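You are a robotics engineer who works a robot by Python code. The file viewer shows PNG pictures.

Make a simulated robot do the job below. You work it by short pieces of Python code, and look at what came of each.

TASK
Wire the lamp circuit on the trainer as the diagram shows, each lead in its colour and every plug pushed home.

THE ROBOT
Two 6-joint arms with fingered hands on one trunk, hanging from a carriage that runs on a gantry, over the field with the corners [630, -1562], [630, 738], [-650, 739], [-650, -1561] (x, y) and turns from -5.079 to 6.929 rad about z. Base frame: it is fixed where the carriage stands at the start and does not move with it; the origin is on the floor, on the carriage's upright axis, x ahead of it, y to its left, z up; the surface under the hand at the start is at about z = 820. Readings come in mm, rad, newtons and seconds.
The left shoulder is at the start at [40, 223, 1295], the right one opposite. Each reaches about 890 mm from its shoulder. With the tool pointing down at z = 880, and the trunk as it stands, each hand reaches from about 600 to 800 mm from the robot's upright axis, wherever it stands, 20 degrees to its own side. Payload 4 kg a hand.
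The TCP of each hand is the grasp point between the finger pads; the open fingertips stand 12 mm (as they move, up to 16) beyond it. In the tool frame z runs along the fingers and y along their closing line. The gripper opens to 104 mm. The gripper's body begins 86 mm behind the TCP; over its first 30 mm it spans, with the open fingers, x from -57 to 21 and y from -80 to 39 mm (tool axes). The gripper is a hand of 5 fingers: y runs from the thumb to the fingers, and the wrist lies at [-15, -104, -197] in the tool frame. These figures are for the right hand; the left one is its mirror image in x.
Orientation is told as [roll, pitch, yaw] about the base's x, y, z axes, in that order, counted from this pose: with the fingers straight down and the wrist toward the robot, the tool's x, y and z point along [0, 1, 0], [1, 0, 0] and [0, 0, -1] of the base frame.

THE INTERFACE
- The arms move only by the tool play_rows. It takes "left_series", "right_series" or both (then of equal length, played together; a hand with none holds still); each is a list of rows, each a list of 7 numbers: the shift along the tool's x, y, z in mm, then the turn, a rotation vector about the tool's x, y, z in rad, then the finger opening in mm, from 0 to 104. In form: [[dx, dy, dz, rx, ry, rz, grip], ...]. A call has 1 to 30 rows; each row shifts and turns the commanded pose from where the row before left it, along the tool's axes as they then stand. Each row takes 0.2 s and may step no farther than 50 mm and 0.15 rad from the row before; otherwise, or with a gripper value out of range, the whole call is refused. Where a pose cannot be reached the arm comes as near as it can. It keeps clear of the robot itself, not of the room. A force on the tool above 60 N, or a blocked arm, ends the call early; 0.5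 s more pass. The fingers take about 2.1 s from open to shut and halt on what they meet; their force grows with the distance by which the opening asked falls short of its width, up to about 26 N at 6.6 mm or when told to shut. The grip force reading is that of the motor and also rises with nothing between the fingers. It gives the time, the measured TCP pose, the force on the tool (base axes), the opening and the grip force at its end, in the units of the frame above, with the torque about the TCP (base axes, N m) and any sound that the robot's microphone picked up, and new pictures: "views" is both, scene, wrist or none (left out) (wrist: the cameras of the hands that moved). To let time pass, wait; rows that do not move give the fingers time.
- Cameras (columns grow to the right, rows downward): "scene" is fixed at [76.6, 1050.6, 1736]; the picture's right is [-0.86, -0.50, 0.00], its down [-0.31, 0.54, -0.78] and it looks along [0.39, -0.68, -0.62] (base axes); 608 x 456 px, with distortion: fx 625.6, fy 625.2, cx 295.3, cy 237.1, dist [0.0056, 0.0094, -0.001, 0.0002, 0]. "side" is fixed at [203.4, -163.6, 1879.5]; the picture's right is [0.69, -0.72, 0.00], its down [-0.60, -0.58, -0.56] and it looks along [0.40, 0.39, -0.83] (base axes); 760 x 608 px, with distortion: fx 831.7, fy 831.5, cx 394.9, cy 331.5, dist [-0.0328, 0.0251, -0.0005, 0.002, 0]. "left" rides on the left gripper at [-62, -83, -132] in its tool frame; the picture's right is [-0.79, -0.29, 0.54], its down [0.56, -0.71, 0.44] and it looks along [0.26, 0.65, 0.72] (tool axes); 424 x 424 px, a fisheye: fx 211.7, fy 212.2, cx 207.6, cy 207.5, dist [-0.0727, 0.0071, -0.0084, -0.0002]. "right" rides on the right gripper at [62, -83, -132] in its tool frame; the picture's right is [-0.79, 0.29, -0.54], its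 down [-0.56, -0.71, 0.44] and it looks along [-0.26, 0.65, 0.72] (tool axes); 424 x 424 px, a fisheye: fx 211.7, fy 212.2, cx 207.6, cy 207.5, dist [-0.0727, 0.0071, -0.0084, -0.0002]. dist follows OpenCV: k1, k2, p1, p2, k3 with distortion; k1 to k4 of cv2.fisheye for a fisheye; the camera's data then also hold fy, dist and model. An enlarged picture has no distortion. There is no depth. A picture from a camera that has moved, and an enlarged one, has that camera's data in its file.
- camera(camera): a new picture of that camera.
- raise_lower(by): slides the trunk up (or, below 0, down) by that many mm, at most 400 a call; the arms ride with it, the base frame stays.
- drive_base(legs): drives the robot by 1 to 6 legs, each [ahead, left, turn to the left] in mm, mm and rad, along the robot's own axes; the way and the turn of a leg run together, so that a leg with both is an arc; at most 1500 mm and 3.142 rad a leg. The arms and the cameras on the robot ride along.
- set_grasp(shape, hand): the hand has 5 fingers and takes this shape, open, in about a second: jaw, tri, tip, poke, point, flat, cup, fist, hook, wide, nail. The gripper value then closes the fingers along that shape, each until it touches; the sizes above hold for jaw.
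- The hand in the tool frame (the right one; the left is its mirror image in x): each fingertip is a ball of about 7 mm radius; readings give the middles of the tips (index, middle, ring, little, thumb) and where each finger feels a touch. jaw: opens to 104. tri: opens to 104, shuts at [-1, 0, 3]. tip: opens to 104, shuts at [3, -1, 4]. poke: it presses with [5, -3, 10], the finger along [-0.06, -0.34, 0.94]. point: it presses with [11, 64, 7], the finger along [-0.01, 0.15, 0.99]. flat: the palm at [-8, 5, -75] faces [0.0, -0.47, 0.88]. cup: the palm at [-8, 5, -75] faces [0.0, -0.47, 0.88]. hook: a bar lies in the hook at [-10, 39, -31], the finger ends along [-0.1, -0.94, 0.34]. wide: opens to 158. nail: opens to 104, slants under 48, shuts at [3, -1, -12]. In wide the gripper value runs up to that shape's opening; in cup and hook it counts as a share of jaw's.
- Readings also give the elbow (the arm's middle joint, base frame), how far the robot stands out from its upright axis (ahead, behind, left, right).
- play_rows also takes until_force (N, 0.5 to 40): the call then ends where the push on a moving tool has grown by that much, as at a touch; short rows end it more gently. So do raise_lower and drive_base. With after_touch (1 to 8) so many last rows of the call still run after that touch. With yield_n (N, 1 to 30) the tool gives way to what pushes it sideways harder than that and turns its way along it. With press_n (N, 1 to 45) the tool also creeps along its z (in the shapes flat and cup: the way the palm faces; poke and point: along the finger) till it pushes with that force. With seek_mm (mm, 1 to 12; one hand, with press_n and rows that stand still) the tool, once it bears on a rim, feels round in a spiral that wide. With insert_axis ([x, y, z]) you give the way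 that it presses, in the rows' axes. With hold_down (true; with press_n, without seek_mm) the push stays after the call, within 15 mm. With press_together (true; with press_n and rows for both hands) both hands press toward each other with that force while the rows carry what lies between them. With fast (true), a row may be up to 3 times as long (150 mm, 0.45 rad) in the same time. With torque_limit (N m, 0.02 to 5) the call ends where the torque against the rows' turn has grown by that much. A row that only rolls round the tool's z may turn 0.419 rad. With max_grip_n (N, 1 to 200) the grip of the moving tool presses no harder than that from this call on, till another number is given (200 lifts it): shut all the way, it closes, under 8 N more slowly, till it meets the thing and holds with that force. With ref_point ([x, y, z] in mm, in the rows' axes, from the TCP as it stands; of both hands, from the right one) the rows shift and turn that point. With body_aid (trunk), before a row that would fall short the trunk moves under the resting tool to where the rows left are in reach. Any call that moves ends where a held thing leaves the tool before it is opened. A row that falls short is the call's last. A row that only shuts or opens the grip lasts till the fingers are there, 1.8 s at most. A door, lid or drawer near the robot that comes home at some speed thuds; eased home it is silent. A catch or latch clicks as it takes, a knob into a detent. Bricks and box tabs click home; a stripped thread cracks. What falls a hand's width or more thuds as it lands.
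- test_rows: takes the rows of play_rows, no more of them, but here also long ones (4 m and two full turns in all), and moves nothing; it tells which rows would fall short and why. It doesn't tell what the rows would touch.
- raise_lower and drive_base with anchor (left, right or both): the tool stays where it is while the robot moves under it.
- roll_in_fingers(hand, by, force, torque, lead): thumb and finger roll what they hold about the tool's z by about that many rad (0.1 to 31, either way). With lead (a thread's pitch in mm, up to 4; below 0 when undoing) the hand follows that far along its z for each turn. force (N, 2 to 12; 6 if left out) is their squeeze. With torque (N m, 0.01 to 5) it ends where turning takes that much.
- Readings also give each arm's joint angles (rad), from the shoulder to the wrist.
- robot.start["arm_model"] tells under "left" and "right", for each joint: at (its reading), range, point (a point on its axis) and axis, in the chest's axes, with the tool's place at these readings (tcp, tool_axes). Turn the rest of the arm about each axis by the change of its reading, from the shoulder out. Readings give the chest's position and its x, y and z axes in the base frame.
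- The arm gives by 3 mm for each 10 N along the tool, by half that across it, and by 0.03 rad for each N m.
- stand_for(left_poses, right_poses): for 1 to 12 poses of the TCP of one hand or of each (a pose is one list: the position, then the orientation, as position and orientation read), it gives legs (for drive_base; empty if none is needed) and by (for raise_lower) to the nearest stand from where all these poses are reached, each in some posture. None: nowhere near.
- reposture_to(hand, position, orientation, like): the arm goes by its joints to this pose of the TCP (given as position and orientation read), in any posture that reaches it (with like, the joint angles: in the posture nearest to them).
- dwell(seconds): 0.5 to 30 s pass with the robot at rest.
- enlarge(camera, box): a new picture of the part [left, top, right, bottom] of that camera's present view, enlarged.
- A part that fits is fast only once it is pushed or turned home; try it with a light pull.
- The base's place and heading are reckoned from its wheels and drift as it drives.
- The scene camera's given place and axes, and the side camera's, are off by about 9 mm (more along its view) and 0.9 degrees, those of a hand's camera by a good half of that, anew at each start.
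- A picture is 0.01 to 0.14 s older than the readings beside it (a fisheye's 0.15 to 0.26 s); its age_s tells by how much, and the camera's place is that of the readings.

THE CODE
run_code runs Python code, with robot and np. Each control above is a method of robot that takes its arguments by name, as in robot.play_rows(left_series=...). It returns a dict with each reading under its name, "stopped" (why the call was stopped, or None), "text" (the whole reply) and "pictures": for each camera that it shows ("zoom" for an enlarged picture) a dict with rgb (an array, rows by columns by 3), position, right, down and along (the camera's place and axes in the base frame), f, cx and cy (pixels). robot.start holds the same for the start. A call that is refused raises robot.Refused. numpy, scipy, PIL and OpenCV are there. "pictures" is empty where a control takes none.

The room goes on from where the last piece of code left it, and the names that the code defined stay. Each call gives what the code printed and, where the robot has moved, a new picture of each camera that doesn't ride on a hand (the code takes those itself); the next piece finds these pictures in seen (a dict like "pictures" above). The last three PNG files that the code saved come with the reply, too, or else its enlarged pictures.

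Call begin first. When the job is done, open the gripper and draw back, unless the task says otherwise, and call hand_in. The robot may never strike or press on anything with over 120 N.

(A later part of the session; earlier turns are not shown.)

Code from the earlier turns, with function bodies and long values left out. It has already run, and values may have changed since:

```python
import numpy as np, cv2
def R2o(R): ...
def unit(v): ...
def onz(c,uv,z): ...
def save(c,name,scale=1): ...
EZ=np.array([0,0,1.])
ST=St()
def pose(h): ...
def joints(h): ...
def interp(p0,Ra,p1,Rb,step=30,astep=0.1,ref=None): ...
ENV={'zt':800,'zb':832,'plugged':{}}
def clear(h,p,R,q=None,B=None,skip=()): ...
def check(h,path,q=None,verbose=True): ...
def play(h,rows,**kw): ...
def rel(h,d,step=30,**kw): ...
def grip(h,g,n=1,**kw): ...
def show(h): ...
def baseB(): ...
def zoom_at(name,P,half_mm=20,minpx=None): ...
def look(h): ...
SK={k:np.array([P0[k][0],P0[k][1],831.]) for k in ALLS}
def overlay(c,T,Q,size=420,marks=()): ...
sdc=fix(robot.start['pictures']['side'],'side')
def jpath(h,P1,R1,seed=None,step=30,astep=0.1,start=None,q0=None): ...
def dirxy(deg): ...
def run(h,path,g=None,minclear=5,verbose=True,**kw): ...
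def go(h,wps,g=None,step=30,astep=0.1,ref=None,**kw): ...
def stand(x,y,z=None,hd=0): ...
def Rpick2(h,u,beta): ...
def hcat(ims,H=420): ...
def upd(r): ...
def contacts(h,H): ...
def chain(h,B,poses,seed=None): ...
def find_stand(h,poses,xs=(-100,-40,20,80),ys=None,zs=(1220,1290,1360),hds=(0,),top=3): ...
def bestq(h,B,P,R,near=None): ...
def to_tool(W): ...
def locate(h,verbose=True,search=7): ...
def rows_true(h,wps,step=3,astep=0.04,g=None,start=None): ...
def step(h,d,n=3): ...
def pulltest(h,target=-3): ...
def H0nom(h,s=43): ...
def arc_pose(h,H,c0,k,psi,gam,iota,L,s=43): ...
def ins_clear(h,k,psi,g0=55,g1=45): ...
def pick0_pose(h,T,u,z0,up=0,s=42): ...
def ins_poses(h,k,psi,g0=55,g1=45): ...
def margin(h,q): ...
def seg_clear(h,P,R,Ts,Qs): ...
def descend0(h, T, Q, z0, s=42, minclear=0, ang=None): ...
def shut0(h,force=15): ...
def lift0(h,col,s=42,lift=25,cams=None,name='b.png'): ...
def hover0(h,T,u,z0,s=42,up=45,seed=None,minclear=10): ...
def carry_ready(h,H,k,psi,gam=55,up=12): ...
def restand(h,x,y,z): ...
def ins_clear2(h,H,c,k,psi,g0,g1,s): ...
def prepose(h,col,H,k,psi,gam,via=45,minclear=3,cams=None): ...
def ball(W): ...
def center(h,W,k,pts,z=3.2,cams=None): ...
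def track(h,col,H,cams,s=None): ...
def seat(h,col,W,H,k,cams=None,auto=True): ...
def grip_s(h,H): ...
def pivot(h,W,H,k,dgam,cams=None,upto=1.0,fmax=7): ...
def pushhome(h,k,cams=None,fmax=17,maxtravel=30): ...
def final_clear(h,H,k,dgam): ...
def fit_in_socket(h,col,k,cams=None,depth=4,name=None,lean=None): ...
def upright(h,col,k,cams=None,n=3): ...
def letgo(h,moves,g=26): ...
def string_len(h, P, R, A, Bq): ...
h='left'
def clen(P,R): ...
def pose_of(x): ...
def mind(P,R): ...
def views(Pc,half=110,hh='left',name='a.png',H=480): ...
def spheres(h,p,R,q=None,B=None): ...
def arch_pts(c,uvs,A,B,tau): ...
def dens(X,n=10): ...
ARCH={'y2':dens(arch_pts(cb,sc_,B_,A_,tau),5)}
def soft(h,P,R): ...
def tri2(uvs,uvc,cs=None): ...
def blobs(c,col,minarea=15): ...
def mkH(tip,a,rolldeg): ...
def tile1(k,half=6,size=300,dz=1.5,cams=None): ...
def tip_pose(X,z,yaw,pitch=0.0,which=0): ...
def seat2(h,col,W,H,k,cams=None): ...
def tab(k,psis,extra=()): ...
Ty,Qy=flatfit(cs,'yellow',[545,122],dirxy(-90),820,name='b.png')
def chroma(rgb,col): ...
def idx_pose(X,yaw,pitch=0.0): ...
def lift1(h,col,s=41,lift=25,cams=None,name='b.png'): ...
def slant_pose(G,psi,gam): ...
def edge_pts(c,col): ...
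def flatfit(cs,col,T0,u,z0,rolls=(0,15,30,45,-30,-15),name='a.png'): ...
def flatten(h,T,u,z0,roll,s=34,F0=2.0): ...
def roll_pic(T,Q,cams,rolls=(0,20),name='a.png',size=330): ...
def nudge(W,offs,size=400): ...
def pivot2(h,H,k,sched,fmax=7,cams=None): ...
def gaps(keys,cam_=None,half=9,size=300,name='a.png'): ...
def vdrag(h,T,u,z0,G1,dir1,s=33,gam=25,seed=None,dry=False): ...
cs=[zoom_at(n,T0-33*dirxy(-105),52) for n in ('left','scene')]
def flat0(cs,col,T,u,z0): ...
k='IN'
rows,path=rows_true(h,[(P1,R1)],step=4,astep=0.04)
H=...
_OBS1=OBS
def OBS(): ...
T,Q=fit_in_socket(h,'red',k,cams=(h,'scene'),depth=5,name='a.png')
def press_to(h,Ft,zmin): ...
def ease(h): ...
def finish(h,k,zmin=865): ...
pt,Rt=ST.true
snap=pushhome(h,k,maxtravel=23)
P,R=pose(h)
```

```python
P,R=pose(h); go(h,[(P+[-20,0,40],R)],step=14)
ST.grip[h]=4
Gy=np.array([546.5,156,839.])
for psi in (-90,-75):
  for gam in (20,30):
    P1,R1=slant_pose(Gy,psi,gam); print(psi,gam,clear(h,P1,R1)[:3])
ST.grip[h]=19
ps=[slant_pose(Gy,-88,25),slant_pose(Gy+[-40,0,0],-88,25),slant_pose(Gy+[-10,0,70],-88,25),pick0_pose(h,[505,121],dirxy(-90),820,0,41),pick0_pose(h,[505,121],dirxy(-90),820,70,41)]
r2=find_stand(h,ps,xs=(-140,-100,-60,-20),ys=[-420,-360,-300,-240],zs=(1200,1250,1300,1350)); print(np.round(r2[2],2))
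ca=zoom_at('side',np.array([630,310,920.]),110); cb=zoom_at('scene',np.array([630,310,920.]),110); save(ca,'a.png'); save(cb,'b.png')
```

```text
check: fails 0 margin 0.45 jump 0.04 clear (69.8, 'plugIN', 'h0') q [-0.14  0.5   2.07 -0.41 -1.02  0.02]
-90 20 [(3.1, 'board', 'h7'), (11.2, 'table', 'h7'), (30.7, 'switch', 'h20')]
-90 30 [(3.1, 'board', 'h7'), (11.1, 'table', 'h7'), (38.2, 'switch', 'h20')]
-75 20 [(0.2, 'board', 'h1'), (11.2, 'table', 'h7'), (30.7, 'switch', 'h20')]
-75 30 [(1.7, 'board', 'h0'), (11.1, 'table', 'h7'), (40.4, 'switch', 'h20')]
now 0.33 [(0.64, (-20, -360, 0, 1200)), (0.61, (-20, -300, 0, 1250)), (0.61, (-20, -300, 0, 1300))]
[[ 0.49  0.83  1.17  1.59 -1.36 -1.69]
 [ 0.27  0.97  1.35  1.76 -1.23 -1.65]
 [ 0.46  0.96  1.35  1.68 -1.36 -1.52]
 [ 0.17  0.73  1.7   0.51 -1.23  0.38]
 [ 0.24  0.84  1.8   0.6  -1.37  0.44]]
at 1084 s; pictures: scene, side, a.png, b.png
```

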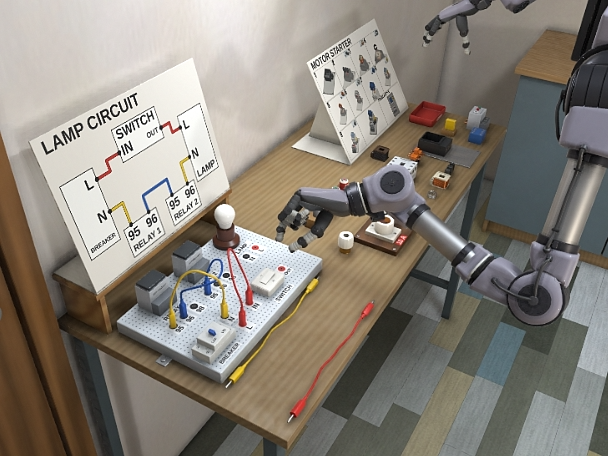

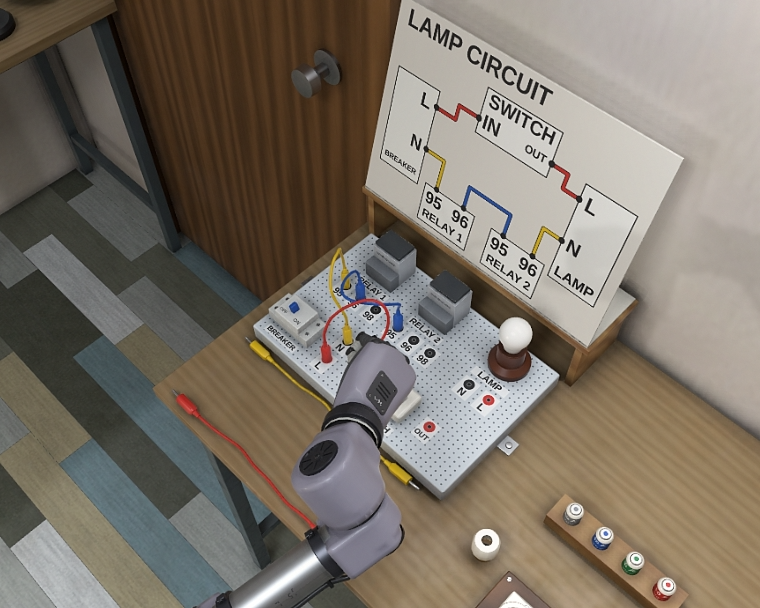

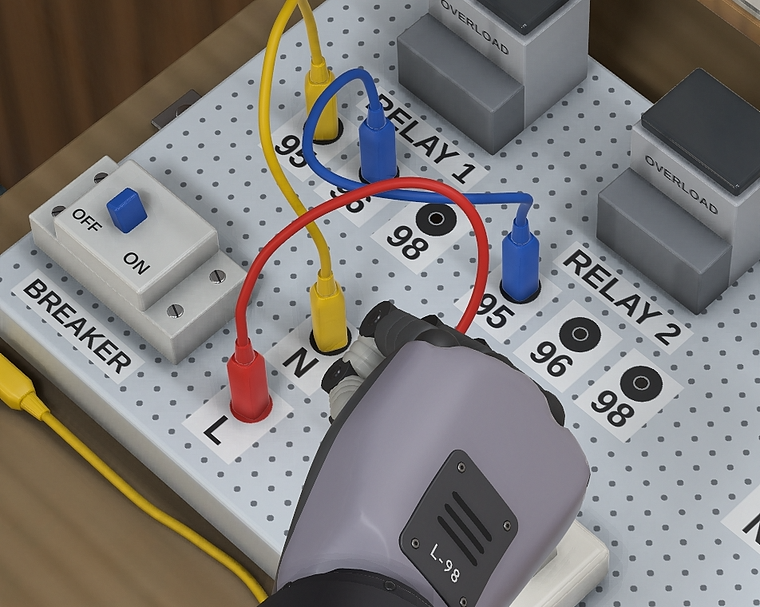

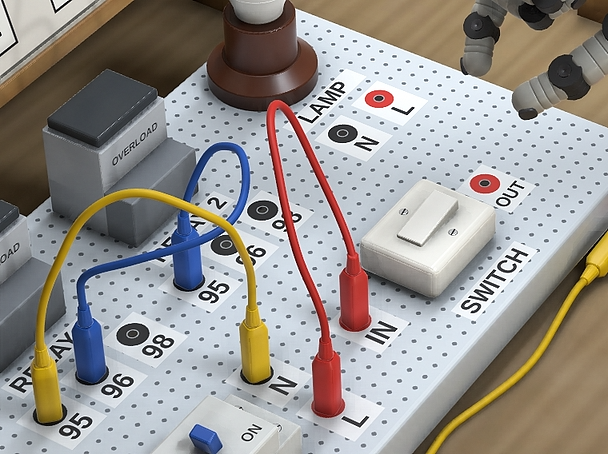

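```python
A2=SK['BL']+[0,0,44]; B2=SK['IN']+[0,0,44]
sp_=[(242,335),(245,290),(270,245),(320,210),(400,182),(450,193),(480,230),(483,275),(465,325)]
sc_=[(325,335),(312,285),(290,230),(275,160),(277,103),(310,165),(340,220),(352,250)]
res=[]
for tau in range(-45,46,3):
    X1=dens(arch_pts(ca,sp_,A2,B2,tau)); X2=arch_pts(cb,sc_,A2,B2,tau); res.append((np.mean([np.linalg.norm(X1-x,axis=1).min() for x in X2]),tau))
tau=min(res)[1]; print(min(res)); ARCH['r1']=dens(arch_pts(ca,sp_,A2,B2,tau),5); print(np.round(arch_pts(ca,sp_,A2,B2,tau)))
grip(h,4,2); stand(-20,-330,1250); print(pose(h)[0])
wpa=[slant_pose(Gy+[-8,0,60],-90,25),slant_pose(Gy+[-1,0,22],-90,25),slant_pose(Gy+[0,0,3],-90,25)]
path=jpath(h,*wpa[0],bestq(h,baseB(),*wpa[0],joints(h))[1]); print(min(soft(h,*x) for x in path)); run(h,path,minclear=15); upd(robot.dwell(seconds=0.5)); locate(h)
cs=[zoom_at(n,np.array([545,152,826.]),48) for n in ('left',)]
Ty,Qy=flat0(cs,'yellow',[545,121],dirxy(-90),820); save(overlay(cs[0],Ty,Qy,480),'a.png')
```

```text
(np.float64(15.367133442174147), -21)
[[595. 348. 897.]
 [601. 352. 916.]
 [612. 348. 938.]
 [626. 335. 959.]
 [644. 312. 980.]
 [651. 295. 983.]
 [652. 281. 972.]
 [648. 275. 955.]
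 [638. 276. 933.]]
stand [ -17.8   -328.       0.002 1249.3  ]
[456.8 165.4 953.7]
(117.9, 'r1', 'h20')
check: fails 0 margin 0.49 jump 0.14 clear (6.8, 'table', 'h0') q [ 0.39  0.86  1.35  1.62 -1.32 -1.59]
Traceback (most recent call last):
  File "code198", line 10, in <module>
    path=jpath(h,*wpa[0],bestq(h,baseB(),*wpa[0],joints(h))[1]); print(min(soft(h,*x) for x in path)); run(h,path,minclear=15); upd(robot.dwell(seconds=0.5)); locate(h)
                                                                                                       ~~~^^^^^^^^^^^^^^^^^^^^
RuntimeError: path refused by own check 0 0.14215135244430988 (6.8, 'table', 'h0')
at 1088 s; pictures: scene, side
```

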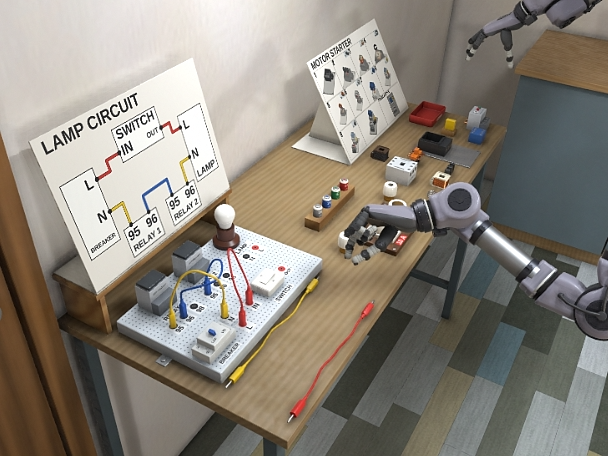

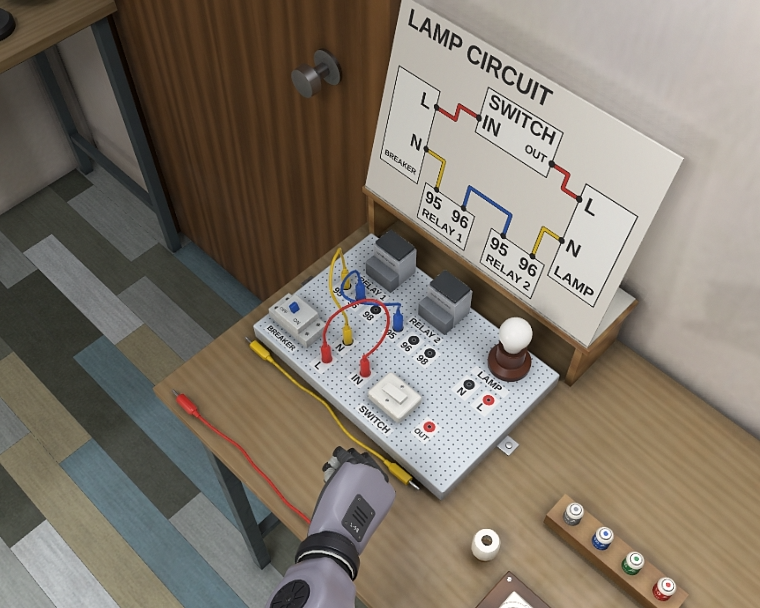

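```python
Ph=wpa[0][0]+[-20,0,85]
path=jpath(h,Ph,wpa[0][1],bestq(h,baseB(),Ph,wpa[0][1],joints(h))[1]); path+=interp(*path[-1],*wpa[0],16); print(min(soft(h,*x) for x in path)); run(h,path,minclear=15); upd(robot.dwell(seconds=0.5)); locate(h)
cs=[zoom_at(n,np.array([545,152,826.]),48) for n in ('left',)]
Ty,Qy=flat0(cs,'yellow',[545,121],dirxy(-90),820); save(overlay(cs[0],Ty,Qy,480),'a.png')
```

```text
(120.6, 'r1', 'h20')
check: fails 0 margin 0.48 jump 0.15 clear (44.7, 'board', 'h7') q [ 0.39  0.86  1.35  1.62 -1.32 -1.59]
locate n 5 cost 1.1 cam err [-0.2 -1.3 -0.3] tcp err [-1.  -0.7 -0.2]
fit tip [545.9 120.7 826.4] axis [ 0.021 -1.     0.009] n [124] rms [0.24] off [-0.2 -0.1]
at 1093 s; pictures: scene, side, a.png
```

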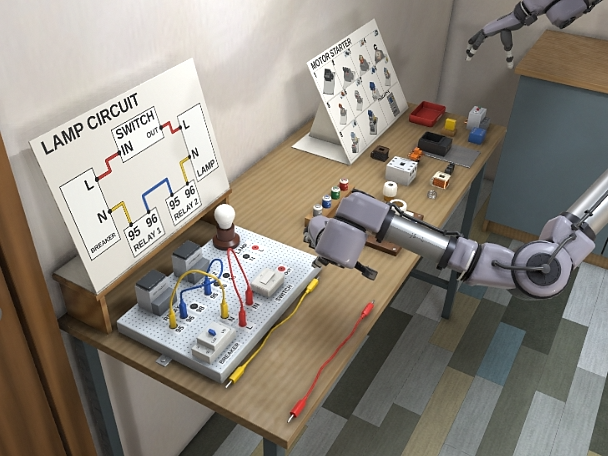

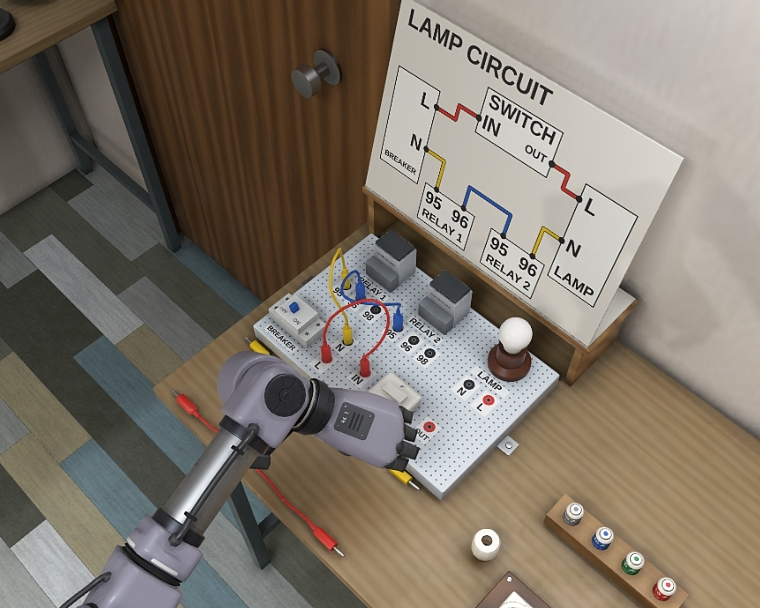

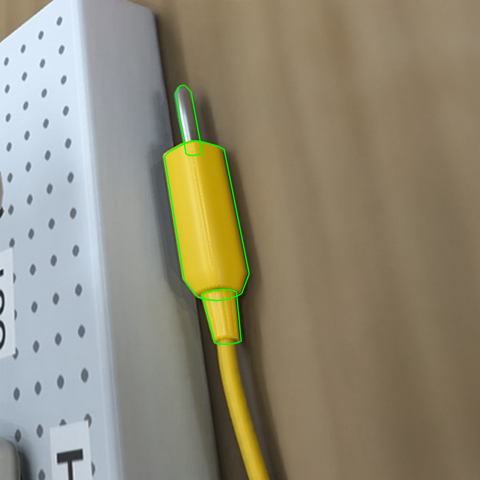

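```python
Gy=np.array([547.0,154,839.])
wpa=[slant_pose(Gy+[-1,0,22],-90,25),slant_pose(Gy+[0,0,3],-90,25)]
rows,path=rows_true(h,wpa,step=6,astep=0.05); f=check(h,path); assert f[0]==0 and f[3][0]>1.5; play(h,rows,until_force=4)
for i in range(9):
    F=step(h,[0,0,-0.9],2)
    if F[2]>1.8: break
print(i,F,ST.r['left_touch'],pose(h)[0])
ST.allow_loss=True
for i in range(6):
    F=step(h,[-4 if i<2 else -9,0,-0.5 if F[2]<1.5 else 0.4 if F[2]>3.5 else 0],2); print(np.round(F,1),end=' ')
rel(h,[0,0,8],step=4); rel(h,[0,0,45],step=12); ST.allow_loss=False; upd(robot.dwell(seconds=0.5)); locate(h)
save(zoom_at('left',np.array([515,152,826.]),55),'a.png')
```

```text
check: fails 0 margin 0.68 jump 0.02 clear (2.6, 'board', 'h7') q [ 0.44  0.75  1.18  1.54 -1.32 -1.74]
STOPPED: stopped in row 11 (left hand): the force on the tool changed by as much as was asked; the commanded pose now lies on the row's line, as far along as the tool got
1 [-0.59 -0.81  2.96] [None, None, None, None, [-1.1, -12.6, 12.2]] [550.4 155.2 845.4]
[ 1.  -0.9  3.5] [ 0.1 -0.2  5.9] [ 0.  -0.3  0.1] [ 0.1 -0.4  0.3] [ 0.  -0.3  0.1] [0.1 0.3 0.4] locate n 5 cost 1.1 cam err [ 0.3 -0.8  0.4] tcp err [-1.3 -0.1  1. ]
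at 1106 s; pictures: scene, side, a.png
```

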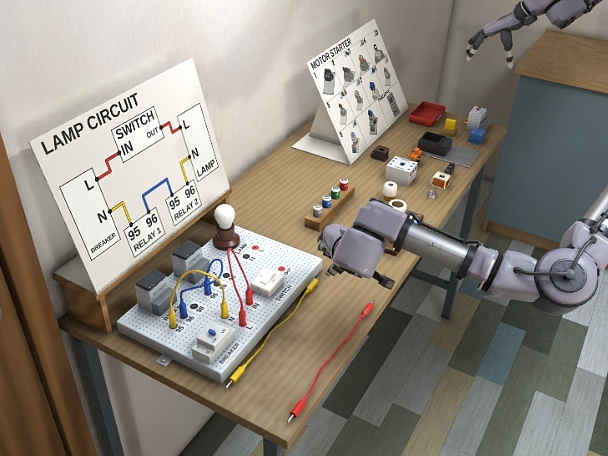

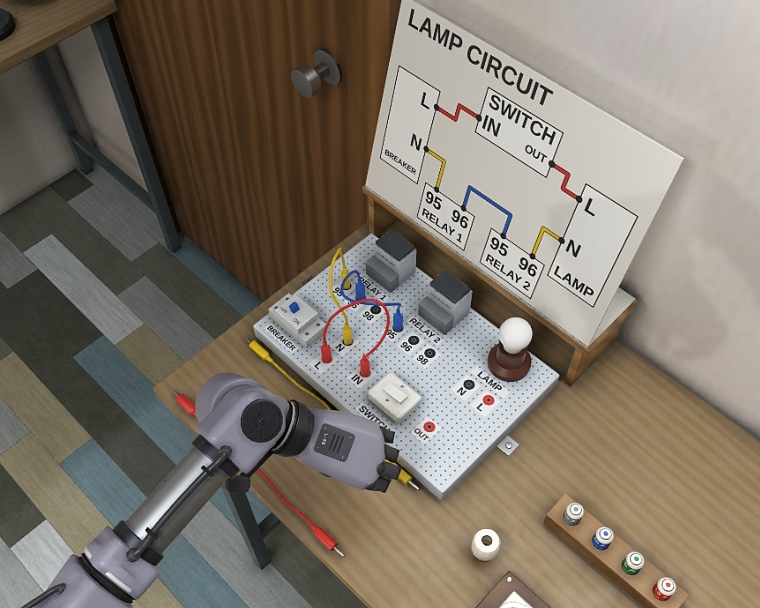

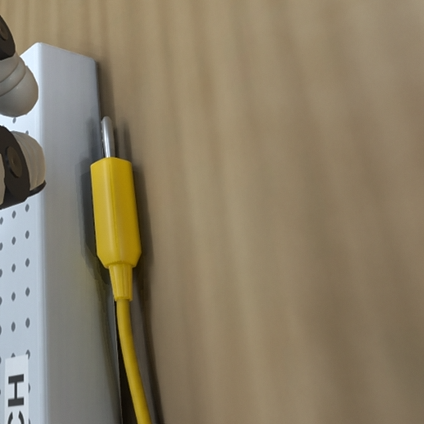

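```python
c=zoom_at('left',np.array([540,205,823.]),60); m=chroma(c['rgb'],'yellow')>0.02; ys,xs=np.nonzero(m); X=np.array([onz(c,(x,y),823.) for x,y in zip(xs[::15],ys[::15])])
for y in range(150,270,10):
    s_=X[np.abs(X[:,1]-y)<3]
    if len(s_): print(y,round(s_[:,0].mean(),1),end=' | ')
save(c,'a.png')
```

```text
150 549.3 | 160 547.6 | 170 550.0 | 180 550.3 | 190 550.9 | 200 549.6 | 210 547.4 | 220 544.2 | 230 540.7 | 240 538.7 | 250 538.5 | 260 539.5 |
at 1106 s; pictures: a.png
```

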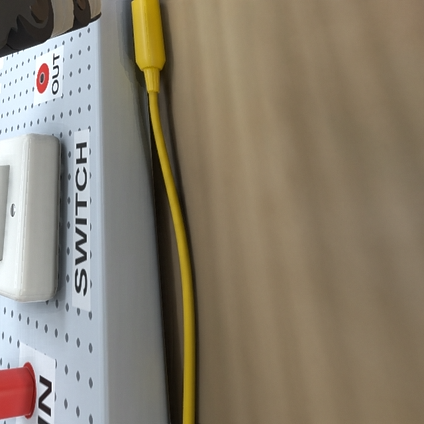

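```python
Gy=np.array([547.5,243,836.])
wpa=[slant_pose(Gy+[-10,-10,60],-90,25),slant_pose(Gy+[-0.5,0,24],-90,25),slant_pose(Gy,-90,25)]
rows,path=rows_true(h,wpa[:2],step=9,astep=0.05); f=check(h,path); print(min(soft(h,*x) for x in path)); assert f[0]==0 and f[3][0]>3; play(h,rows); upd(robot.dwell(seconds=0.5)); locate(h)
rows,path=rows_true(h,wpa[2:],step=5,astep=0.05); f=check(h,path); assert f[0]==0 and f[3][0]>1; play(h,rows,until_force=3)
for i in range(10):
    F=step(h,[0,0,-1.0],2)
    if F[2]>1.0: break
print(i,F,ST.r['left_touch'],pose(h)[0])
ST.allow_loss=True; step(h,[0,0,0.8],2)
rel(h,[-28,-6,0],step=4,until_force=3); rel(h,[-28,-28,0],step=4,until_force=3); show(h)
rel(h,[4,0,6],step=4); rel(h,[0,0,45],step=12); ST.allow_loss=False; upd(robot.dwell(seconds=0.5)); locate(h)
save(hcat([zoom_at(n,np.array([520,190,826.]),90)['rgb'] for n in ('left','side')],480),'a.png')
```

```text
check: fails 0 margin 0.41 jump 0.19 clear (6.7, 'board', 'h7') q [ 0.91  0.76  0.44  1.38 -1.52 -2.15]
(61.4, 'r1', 'h21')
locate n 0 cost 0.0 cam err [0. 0. 0.] tcp err [-0.4  0.1  0.3]
check: fails 6 margin 0.09 jump 0.44 clear (1.3, 'board', 'h7') q [ 0.74  0.76  0.65  1.48 -1.47 -2.07]
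Traceback (most recent call last):
  File "code202", line 4, in <module>
    rows,path=rows_true(h,wpa[2:],step=5,astep=0.05); f=check(h,path); assert f[0]==0 and f[3][0]>1; play(h,rows,until_force=3)
                                                                              ^^^^^^^^^^^^^^^^^^^^^
AssertionError
at 1110 s; pictures: scene, side, 2972_zoom.png, 2973_zoom.png, 2974_zoom.png
```

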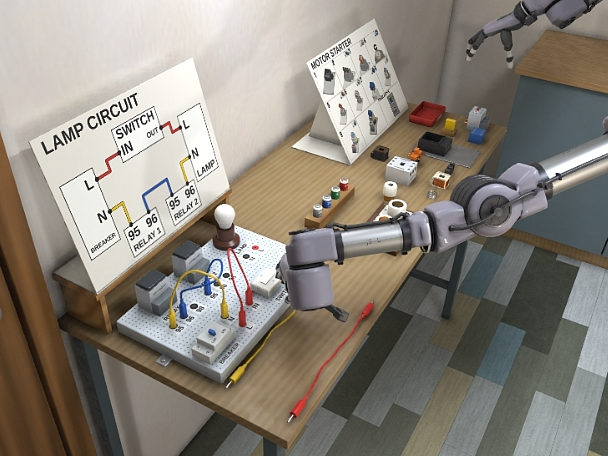

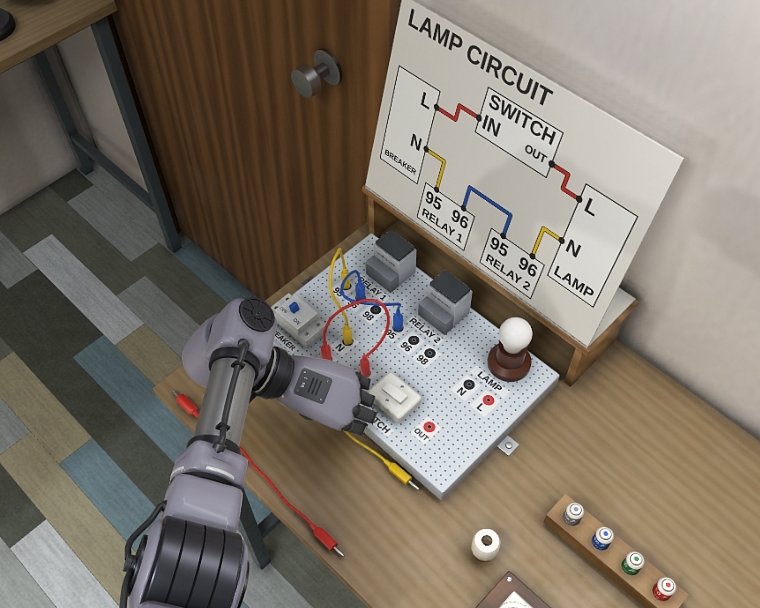

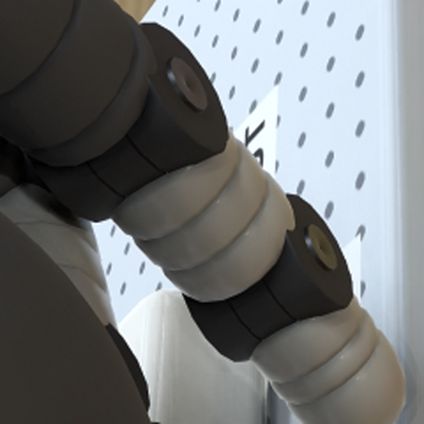

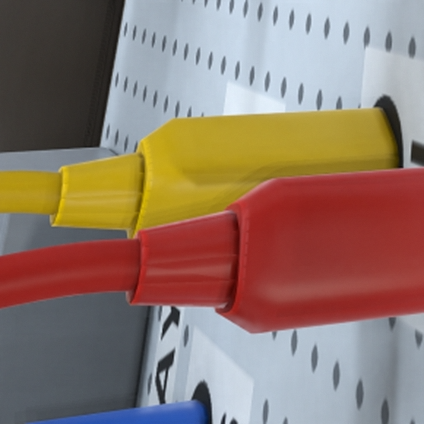

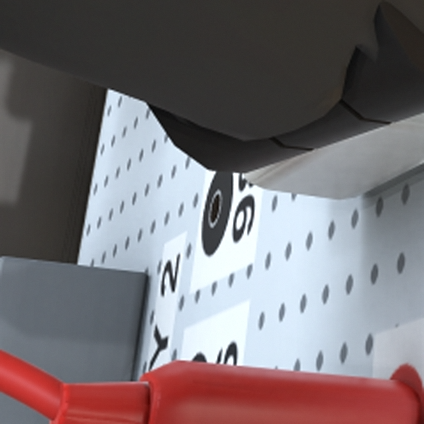

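```python
rel(h,[-10,-5,18],step=8); restand(h,-20,-255,1240); upd(robot.dwell(seconds=0.5)); locate(h)
rows,path=rows_true(h,wpa[1:],step=5,astep=0.05); f=check(h,path); assert f[0]==0 and f[3][0]>1; play(h,rows,until_force=3)
for i in range(10):
    F=step(h,[0,0,-1.0],2)
    if F[2]>1.0: break
print(i,F,ST.r['left_touch'],pose(h)[0])
ST.allow_loss=True; step(h,[0,0,0.8],2)
rel(h,[-28,-6,0],step=4,until_force=3); rel(h,[-28,-28,0],step=4,until_force=3); show(h)
rel(h,[4,0,6],step=4); rel(h,[0,0,45],step=12); ST.allow_loss=False; upd(robot.dwell(seconds=0.5)); locate(h)
save(hcat([zoom_at(n,np.array([520,190,826.]),90)['rgb'] for n in ('left','side')],480),'a.png')
```

```text
stand [ -20.1   -254.4      0.002 1241.9  ]
locate n 1 cost 0.3 cam err [-0.3 -0.6 -0.4] tcp err [-0.9  0.3  1.2]
check: fails 0 margin 0.65 jump 0.03 clear (2.1, 'board', 'h7') q [ 0.49  0.75  1.09  1.54 -1.35 -1.79]
4 [0.34 0.38 1.46] [None, None, None, None, [-3.2, -13.3, 11.5]] [548.5 244.1 834.3]
left [493.0, 209.3, 834.6] [0.443, -0.206, -1.311] F [1.3, 0.4, 0.1] w 6.4 gf 0.0 tips [-5.7, 8.3, 3.3] [0.0, -10.2, 2.3] [('left_touch', [None, None, None, None, [-3.1, -13.3, 11.6]])]
locate n 1 cost 0.4 cam err [-0.3 -0.6 -0.5] tcp err [-0.3 -0.3  0.9]
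at 1129 s; pictures: scene, side, a.png
```

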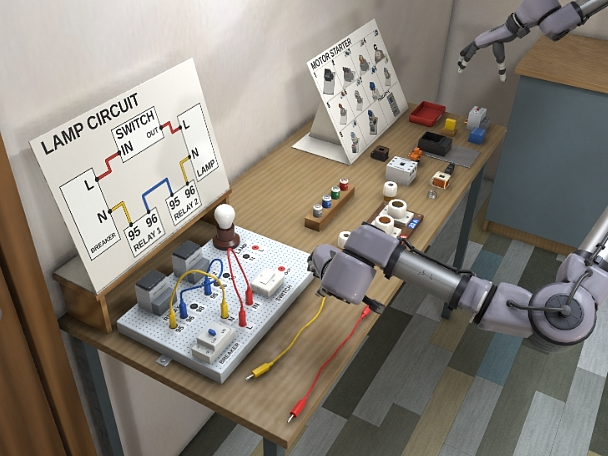

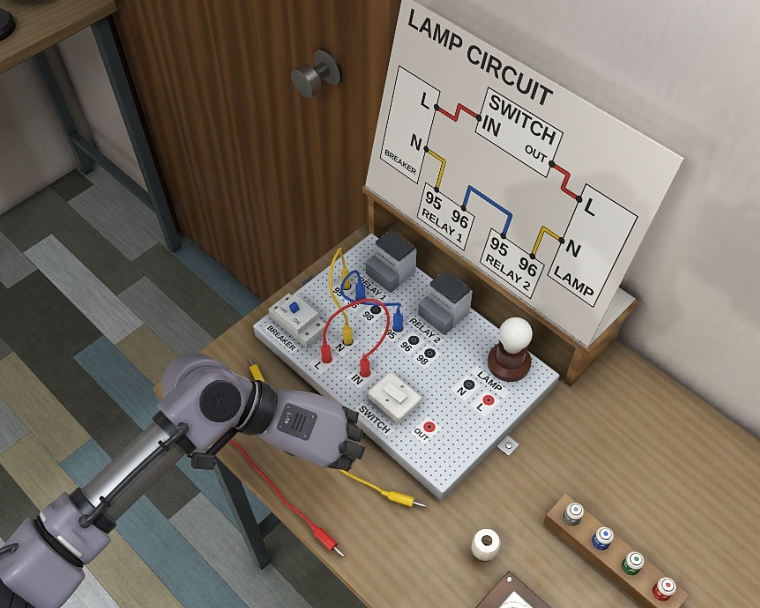

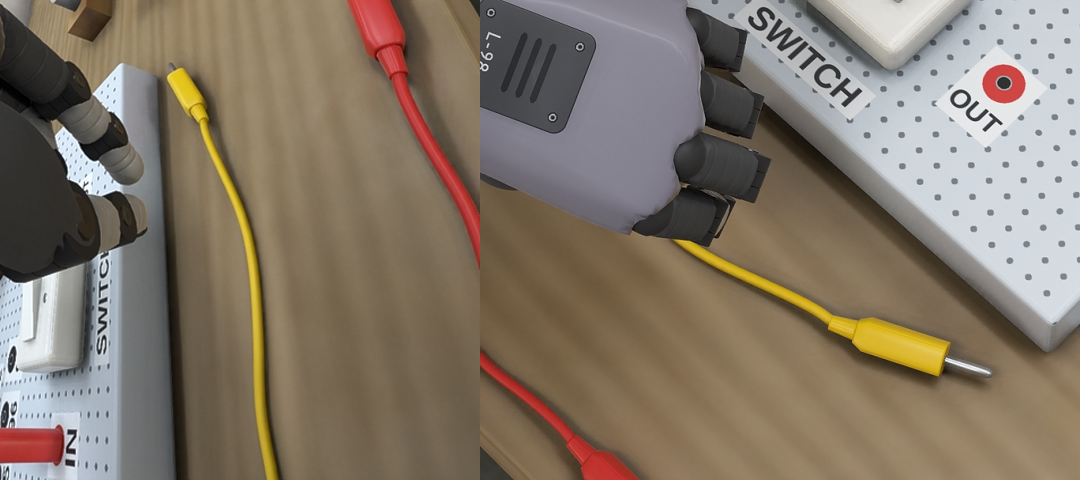

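```python
T0=onz(sdc,(425,505),826); Tb=onz(sdc,(382,492),826); print(T0,Tb); u=unit(T0-Tb)
rel(h,[-10,0,80],step=16); grip(h,26,2); stand(-20,-420,1280)
hover0(h,T0,u,820,41,up=50)
cs=[zoom_at(n,T0-33*u,50) for n in ('left','scene')]
Ty,Qy=flatfit(cs,'yellow',T0,u,820,name='a.png'); u=unit(Qy[:,0]*[1,1,0]); roll_pic(Ty,Qy,('left',),rolls=(0,ST.roll),name='b.png')
P,R=pick0_pose(h,Ty,u,820,0,41); print(np.round(P),np.round(R2o(R),2),clear(h,P,R)[:4])
```

```text
[536.434  99.824 826.   ] [509.865 153.775 826.   ]
stand [ -19.5   -422.9      0.002 1278.6  ]
check: fails 0 margin 0.66 jump 0.12 clear (30.8, 'board', 'h0') q [ 0.3   0.58  1.48  0.14 -1.28  0.7 ]
locate n 6 cost 0.3 cam err [-0.1 -0.1 -0.5] tcp err [-1.1  0.2 -0.2]
flat tip [535.4  97.4 827.2] dir -65.0 pitch 0.1 roll 37 scores [(-29, 113), (31, 148), (37, 170), (37, 172), (37, 171), (-29, 112)]
[518. 138. 833.] [ 0.01 -0.01  0.72] [(3.0, 'board', 'h2'), (3.0, 'table', 'h0'), (49.6, 'switch', 'h3'), (69.1, 'rocker', 'h3')]
at 1140 s; pictures: scene, side, a.png, b.png
```

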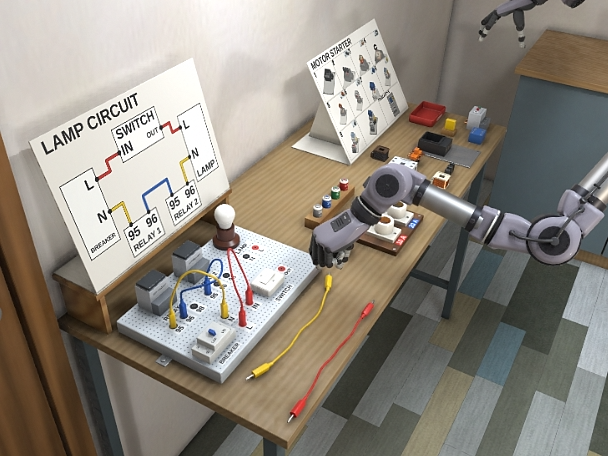

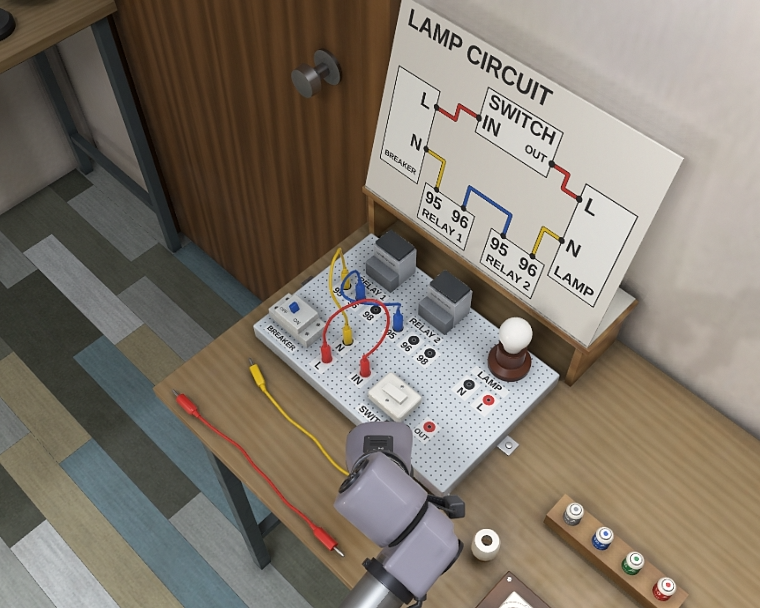

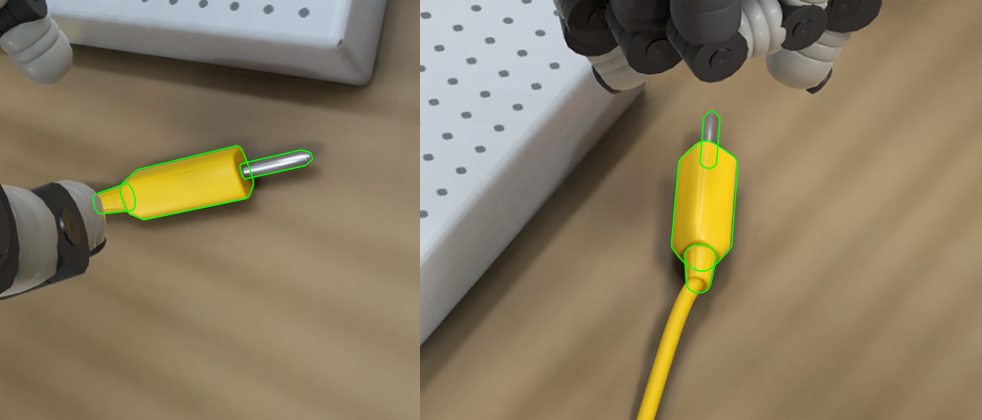

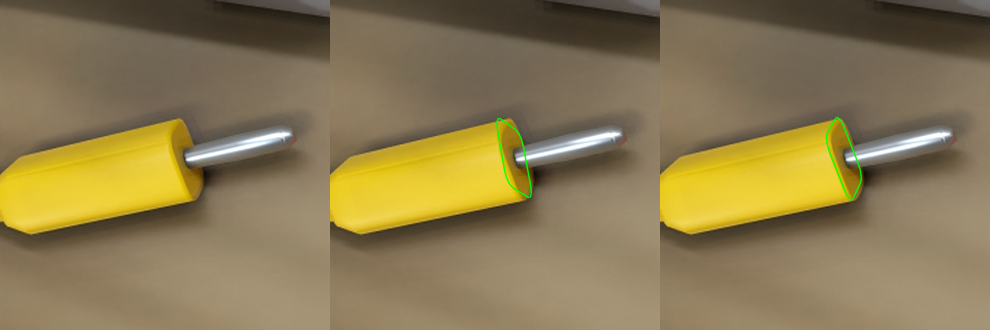

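```python
def tipover(h,T,u,z0,hz=14.5,dist=22,s=34):
    side=np.cross(EZ,u); R=ST.true[1]; f=np.array(ST.r[h+'_fingertips'][0]); X=np.array([T[0],T[1],z0+hz])-s*u+side*13.5; P=X-R@f
    rows,path=rows_true(h,[(P+[0,0,18],R),(P,R)],step=6); c=check(h,path); assert c[0]==0 and c[3][0]>2; play(h,rows,until_force=4); ST.allow_loss=True
    for j in range(4): print(np.round(step(h,-side*dist/4,2),1),end=' ')
    rel(h,side*3+[0,0,3],step=3); rel(h,[0,0,30],step=10); ST.allow_loss=False
def remeasure(h,col,T,u,z0,cams=('left','scene'),up=45):
    hover0(h,T,u,z0,41,up=up); cs=[zoom_at(n,np.array([T[0],T[1],z0+6.])-33*u,50) for n in cams]
    T,Q=flatfit(cs,col,T,u,z0,name='a.png'); u=unit(Q[:,0]*[1,1,0]); roll_pic(T,Q,('left',),rolls=(0,ST.roll),name='b.png'); ST.cs=cs
    P,R=pick0_pose(h,T,u,z0,0,41); print(np.round(P),np.round(R2o(R),2),clear(h,P,R)[:4]); return T,Q,u
tipover(h,Ty,u,820)
Ty,Qy,u=remeasure(h,'yellow',Ty-np.cross(EZ,u)*18,u,820)
```

```text
check: fails 0 margin 0.66 jump 0.02 clear (7.6, 'board', 'h2') q [ 0.27  0.51  1.41  0.07 -1.19  0.72]
[-0.   0.2  0.3] [ 0.1 -0.1  0.4] [-0.3 -0.2  0.2] [-0.4  0.3  0.2] check: fails 0 margin 0.66 jump 0.06 clear (39.0, 'board', 'h1') q [ 0.22  0.6   1.56  0.16 -1.29  0.73]
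locate n 6 cost 0.7 cam err [ 0.   0.1 -0.2] tcp err [-1.1 -0.2  0.8]
flat tip [502.7  88.7 827.3] dir -89.9 pitch 0.4 roll 45 scores [(-44, 175), (44, 176), (45, 177), (45, 177), (-44, 176), (-44, 176)]
[504. 133. 833.] [ 0.01 -0.01  0.29] [(3.0, 'table', 'h0'), (11.7, 'board', 'h3'), (64.2, 'switch', 'h18'), (83.9, 'rocker', 'h18')]
at 1150 s; pictures: scene, side, a.png, b.png
```

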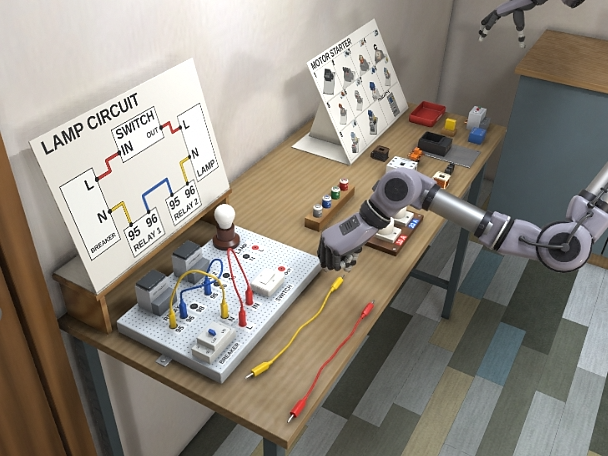

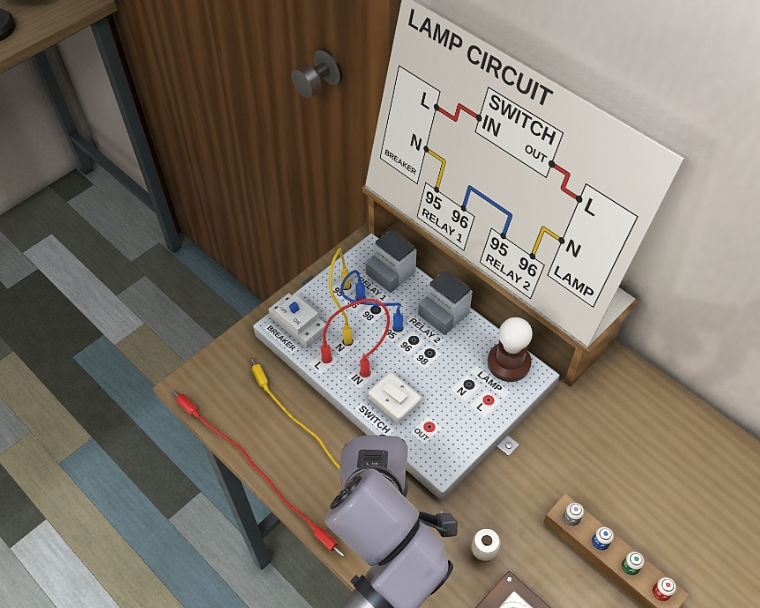

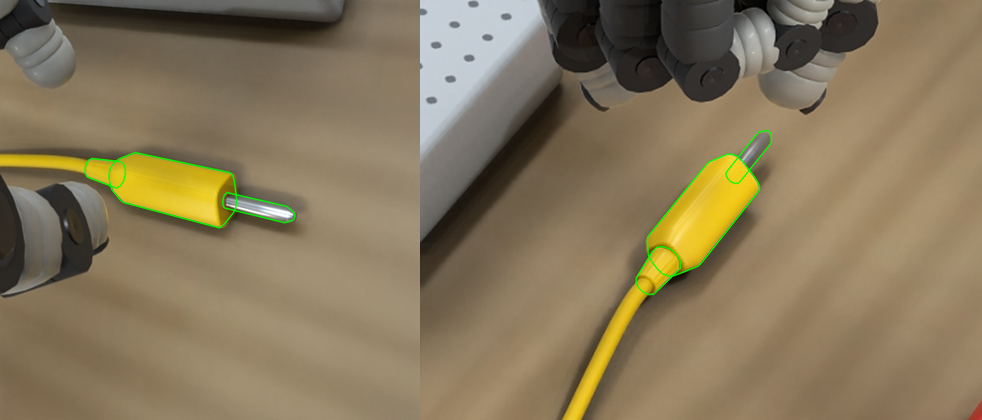

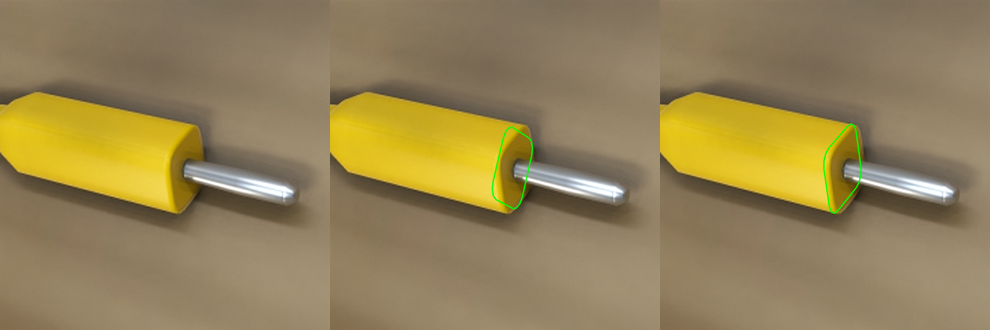

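```python
def rollover(h,T,u,z0,deg,s=34,F0=1.5):
    # deg>0 rolls the top toward the thumb side
    side=np.cross(EZ,u); sg=np.sign(deg); R=Rpick2(h,u,0.0); f=np.array(ST.r[h+'_fingertips'][0])+[-2.0,0,0]
    X=np.array([T[0],T[1],z0+25.])-s*u+side*sg*1.5; P=X-R@f
    rows,path=rows_true(h,[(P+[0,0,10],R),(P,R)],step=6,astep=0.06); c=check(h,path); assert c[0]==0 and c[3][0]>3; play(h,rows,until_force=4)
    for i in range(9):
        F=step(h,[0,0,-0.9],2)
        if F[2]>F0: break
    print(i,F,ST.r[h+'_touch']); d=abs(np.radians(deg))*13.5; ST.allow_loss=True
    for j in range(4):
        F=step(h,-side*sg*d/4+[0,0,-0.9 if F[2]<1.5 else -0.5 if F[2]<3 else 0],2); print(np.round(F,1),end=' ')
    rel(h,[0,0,6],step=3); rel(h,[0,0,25],step=10); ST.allow_loss=False
rollover(h,Ty,u,820,47)
Ty,Qy,u=remeasure(h,'yellow',Ty-np.cross(EZ,u)*5,u,820)
```

```text
check: fails 0 margin 0.74 jump 0.05 clear (18.6, 'table', 'h0') q [ 0.08  0.73  1.59  0.52 -1.04  0.34]
3 [-0.14 -0.11  2.21] [[-7.0, 19.8, 11.8], None, None, None, None]
[1.2 0.1 3. ] [-0.1  0.5  3.3] [-0.5 -0.7  3.7] [0.  0.  2.5] check: fails 0 margin 0.85 jump 0.11 clear (38.9, 'board', 'h1') q [ 0.15  0.75  1.59  0.55 -1.11  0.33]
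locate n 4 cost 2.6 cam err [-0.1 -2.1  0.5] tcp err [0.4 0.9 1.2]
flat tip [494.8  88.8 825.9] dir -94.6 pitch 0.0 roll 1 scores [(1, 175), (1, 175), (36, 98), (38, 95), (0, 175), (0, 175)]
[499. 133. 833.] [ 0.01 -0.01  0.2 ] [(3.0, 'table', 'h0'), (15.5, 'board', 'h3'), (66.2, 'switch', 'h18'), (85.9, 'rocker', 'h18')]
at 1162 s; pictures: scene, side, a.png, b.png
```

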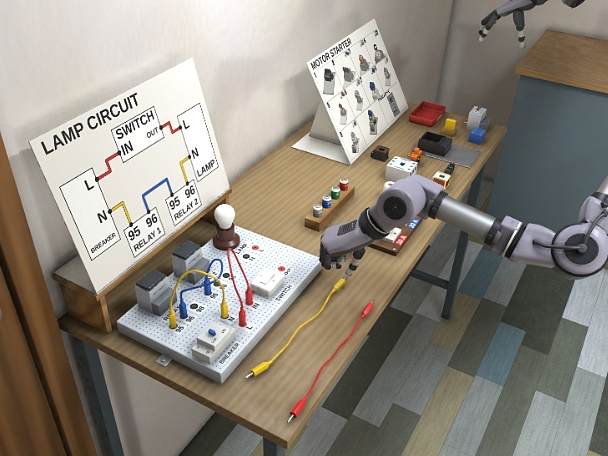

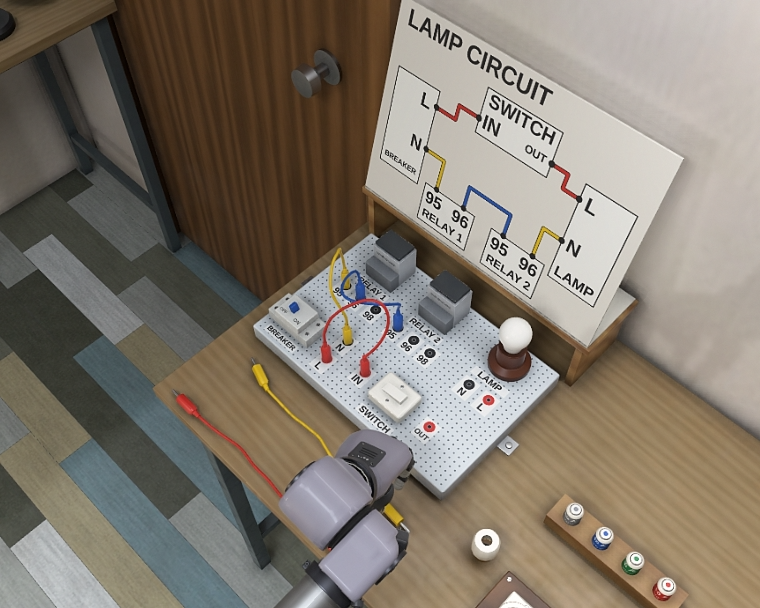

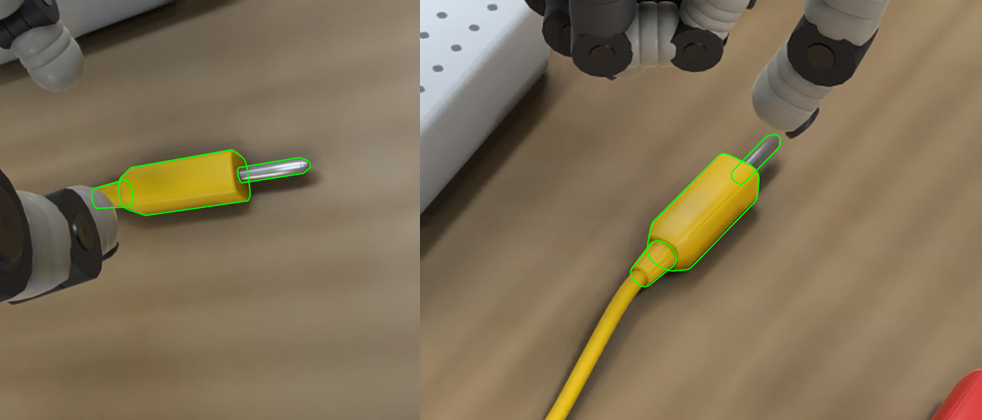

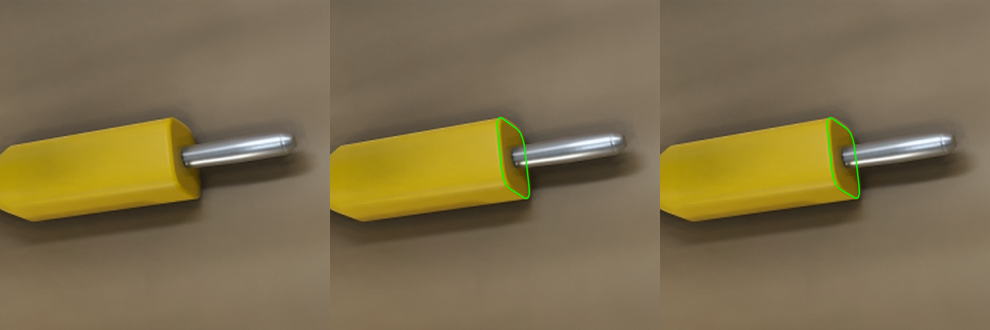

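```python
P,R=pick0_pose(h,Ty,u,820,0,41)
print(chain(h,(-20,-290,0,1400),[(P,R)]))
restand(h,-20,-290,1400)
Ty,Qy,u=remeasure(h,'yellow',Ty,u,820)
descend0(h,Ty,Qy,820,41); shut0(h,15); W,H=lift1(h,'yellow')
```

```text
(np.float64(0.4462567800327648), [array([ 0.126,  0.296,  1.348,  0.171, -0.836,  0.19 ])])
stand [ -19.8   -291.4      0.005 1400.9  ]
check: fails 0 margin 0.48 jump 0.09 clear (38.5, 'board', 'h1') q [ 0.11  0.33  1.5   0.19 -0.97  0.21]
locate n 2 cost 0.7 cam err [-0.  -1.   0.2] tcp err [-0.4 -1.1 -0.5]
flat tip [494.6  88.9 826.2] dir -94.8 pitch 0.4 roll 1 scores [(1, 174), (1, 174), (39, 104), (40, 104), (1, 174), (1, 174)]
[499. 133. 833.] [ 0.01 -0.01  0.2 ] [(3.0, 'table', 'h0'), (15.5, 'board', 'h3'), (66.0, 'switch', 'h18'), (85.8, 'rocker', 'h18')]
check: fails 0 margin 0.44 jump 0.03 clear (3.3, 'table', 'h0') q [ 0.13  0.29  1.34  0.18 -0.83  0.18]
  down 2 tcp z 12.2 Fz 2.5 touch [None, None, None, None, [-3.2, -22.3, 11.8]]
  shut: gf 15.5 w 7.1 [-6.3, 8.3, 3.8] [2.9, -11.0, 1.6]
left [499.5, 131.3, 854.9] [0.006, -0.012, 0.198] F [-0.17, -0.06, -0.05] w 7.8 gf 14.6 tips [-6.3, 8.3, 3.8] [0.7, -11.0, 2.3] [('left_touch', [[-4.9, 3.5, 2.6], None, None, None, [-1.0, -8.3, 2.6]])]
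locate n 2 cost 0.2 cam err [-0.4 -0.2 -0.2] tcp err [-0.2  0.1  1.3]
fit tip [493.   88.4 849.7] axis [-0.111 -0.994 -0.009] n [106, 82] rms [0.21, 0.21] off [ 0.1  0.2 -0.1 -0.1] 
in tool: tip [-40.9 -14.7   6.1] axis [-0.953 -0.304 -0.001] grip at s=40.4 off axis 3.2 world tip [493.   88.4 849.7] [-0.111 -0.994 -0.009]
plug frame:  index c[-40.   11.5   1.4] t[-39.8   6.6   3. ] thumb c[-40.8  -8.8   4.5] t[-40.   -5.8   4. ] gf 14.6
at 1178 s; pictures: scene, side, a.png, b.png
```

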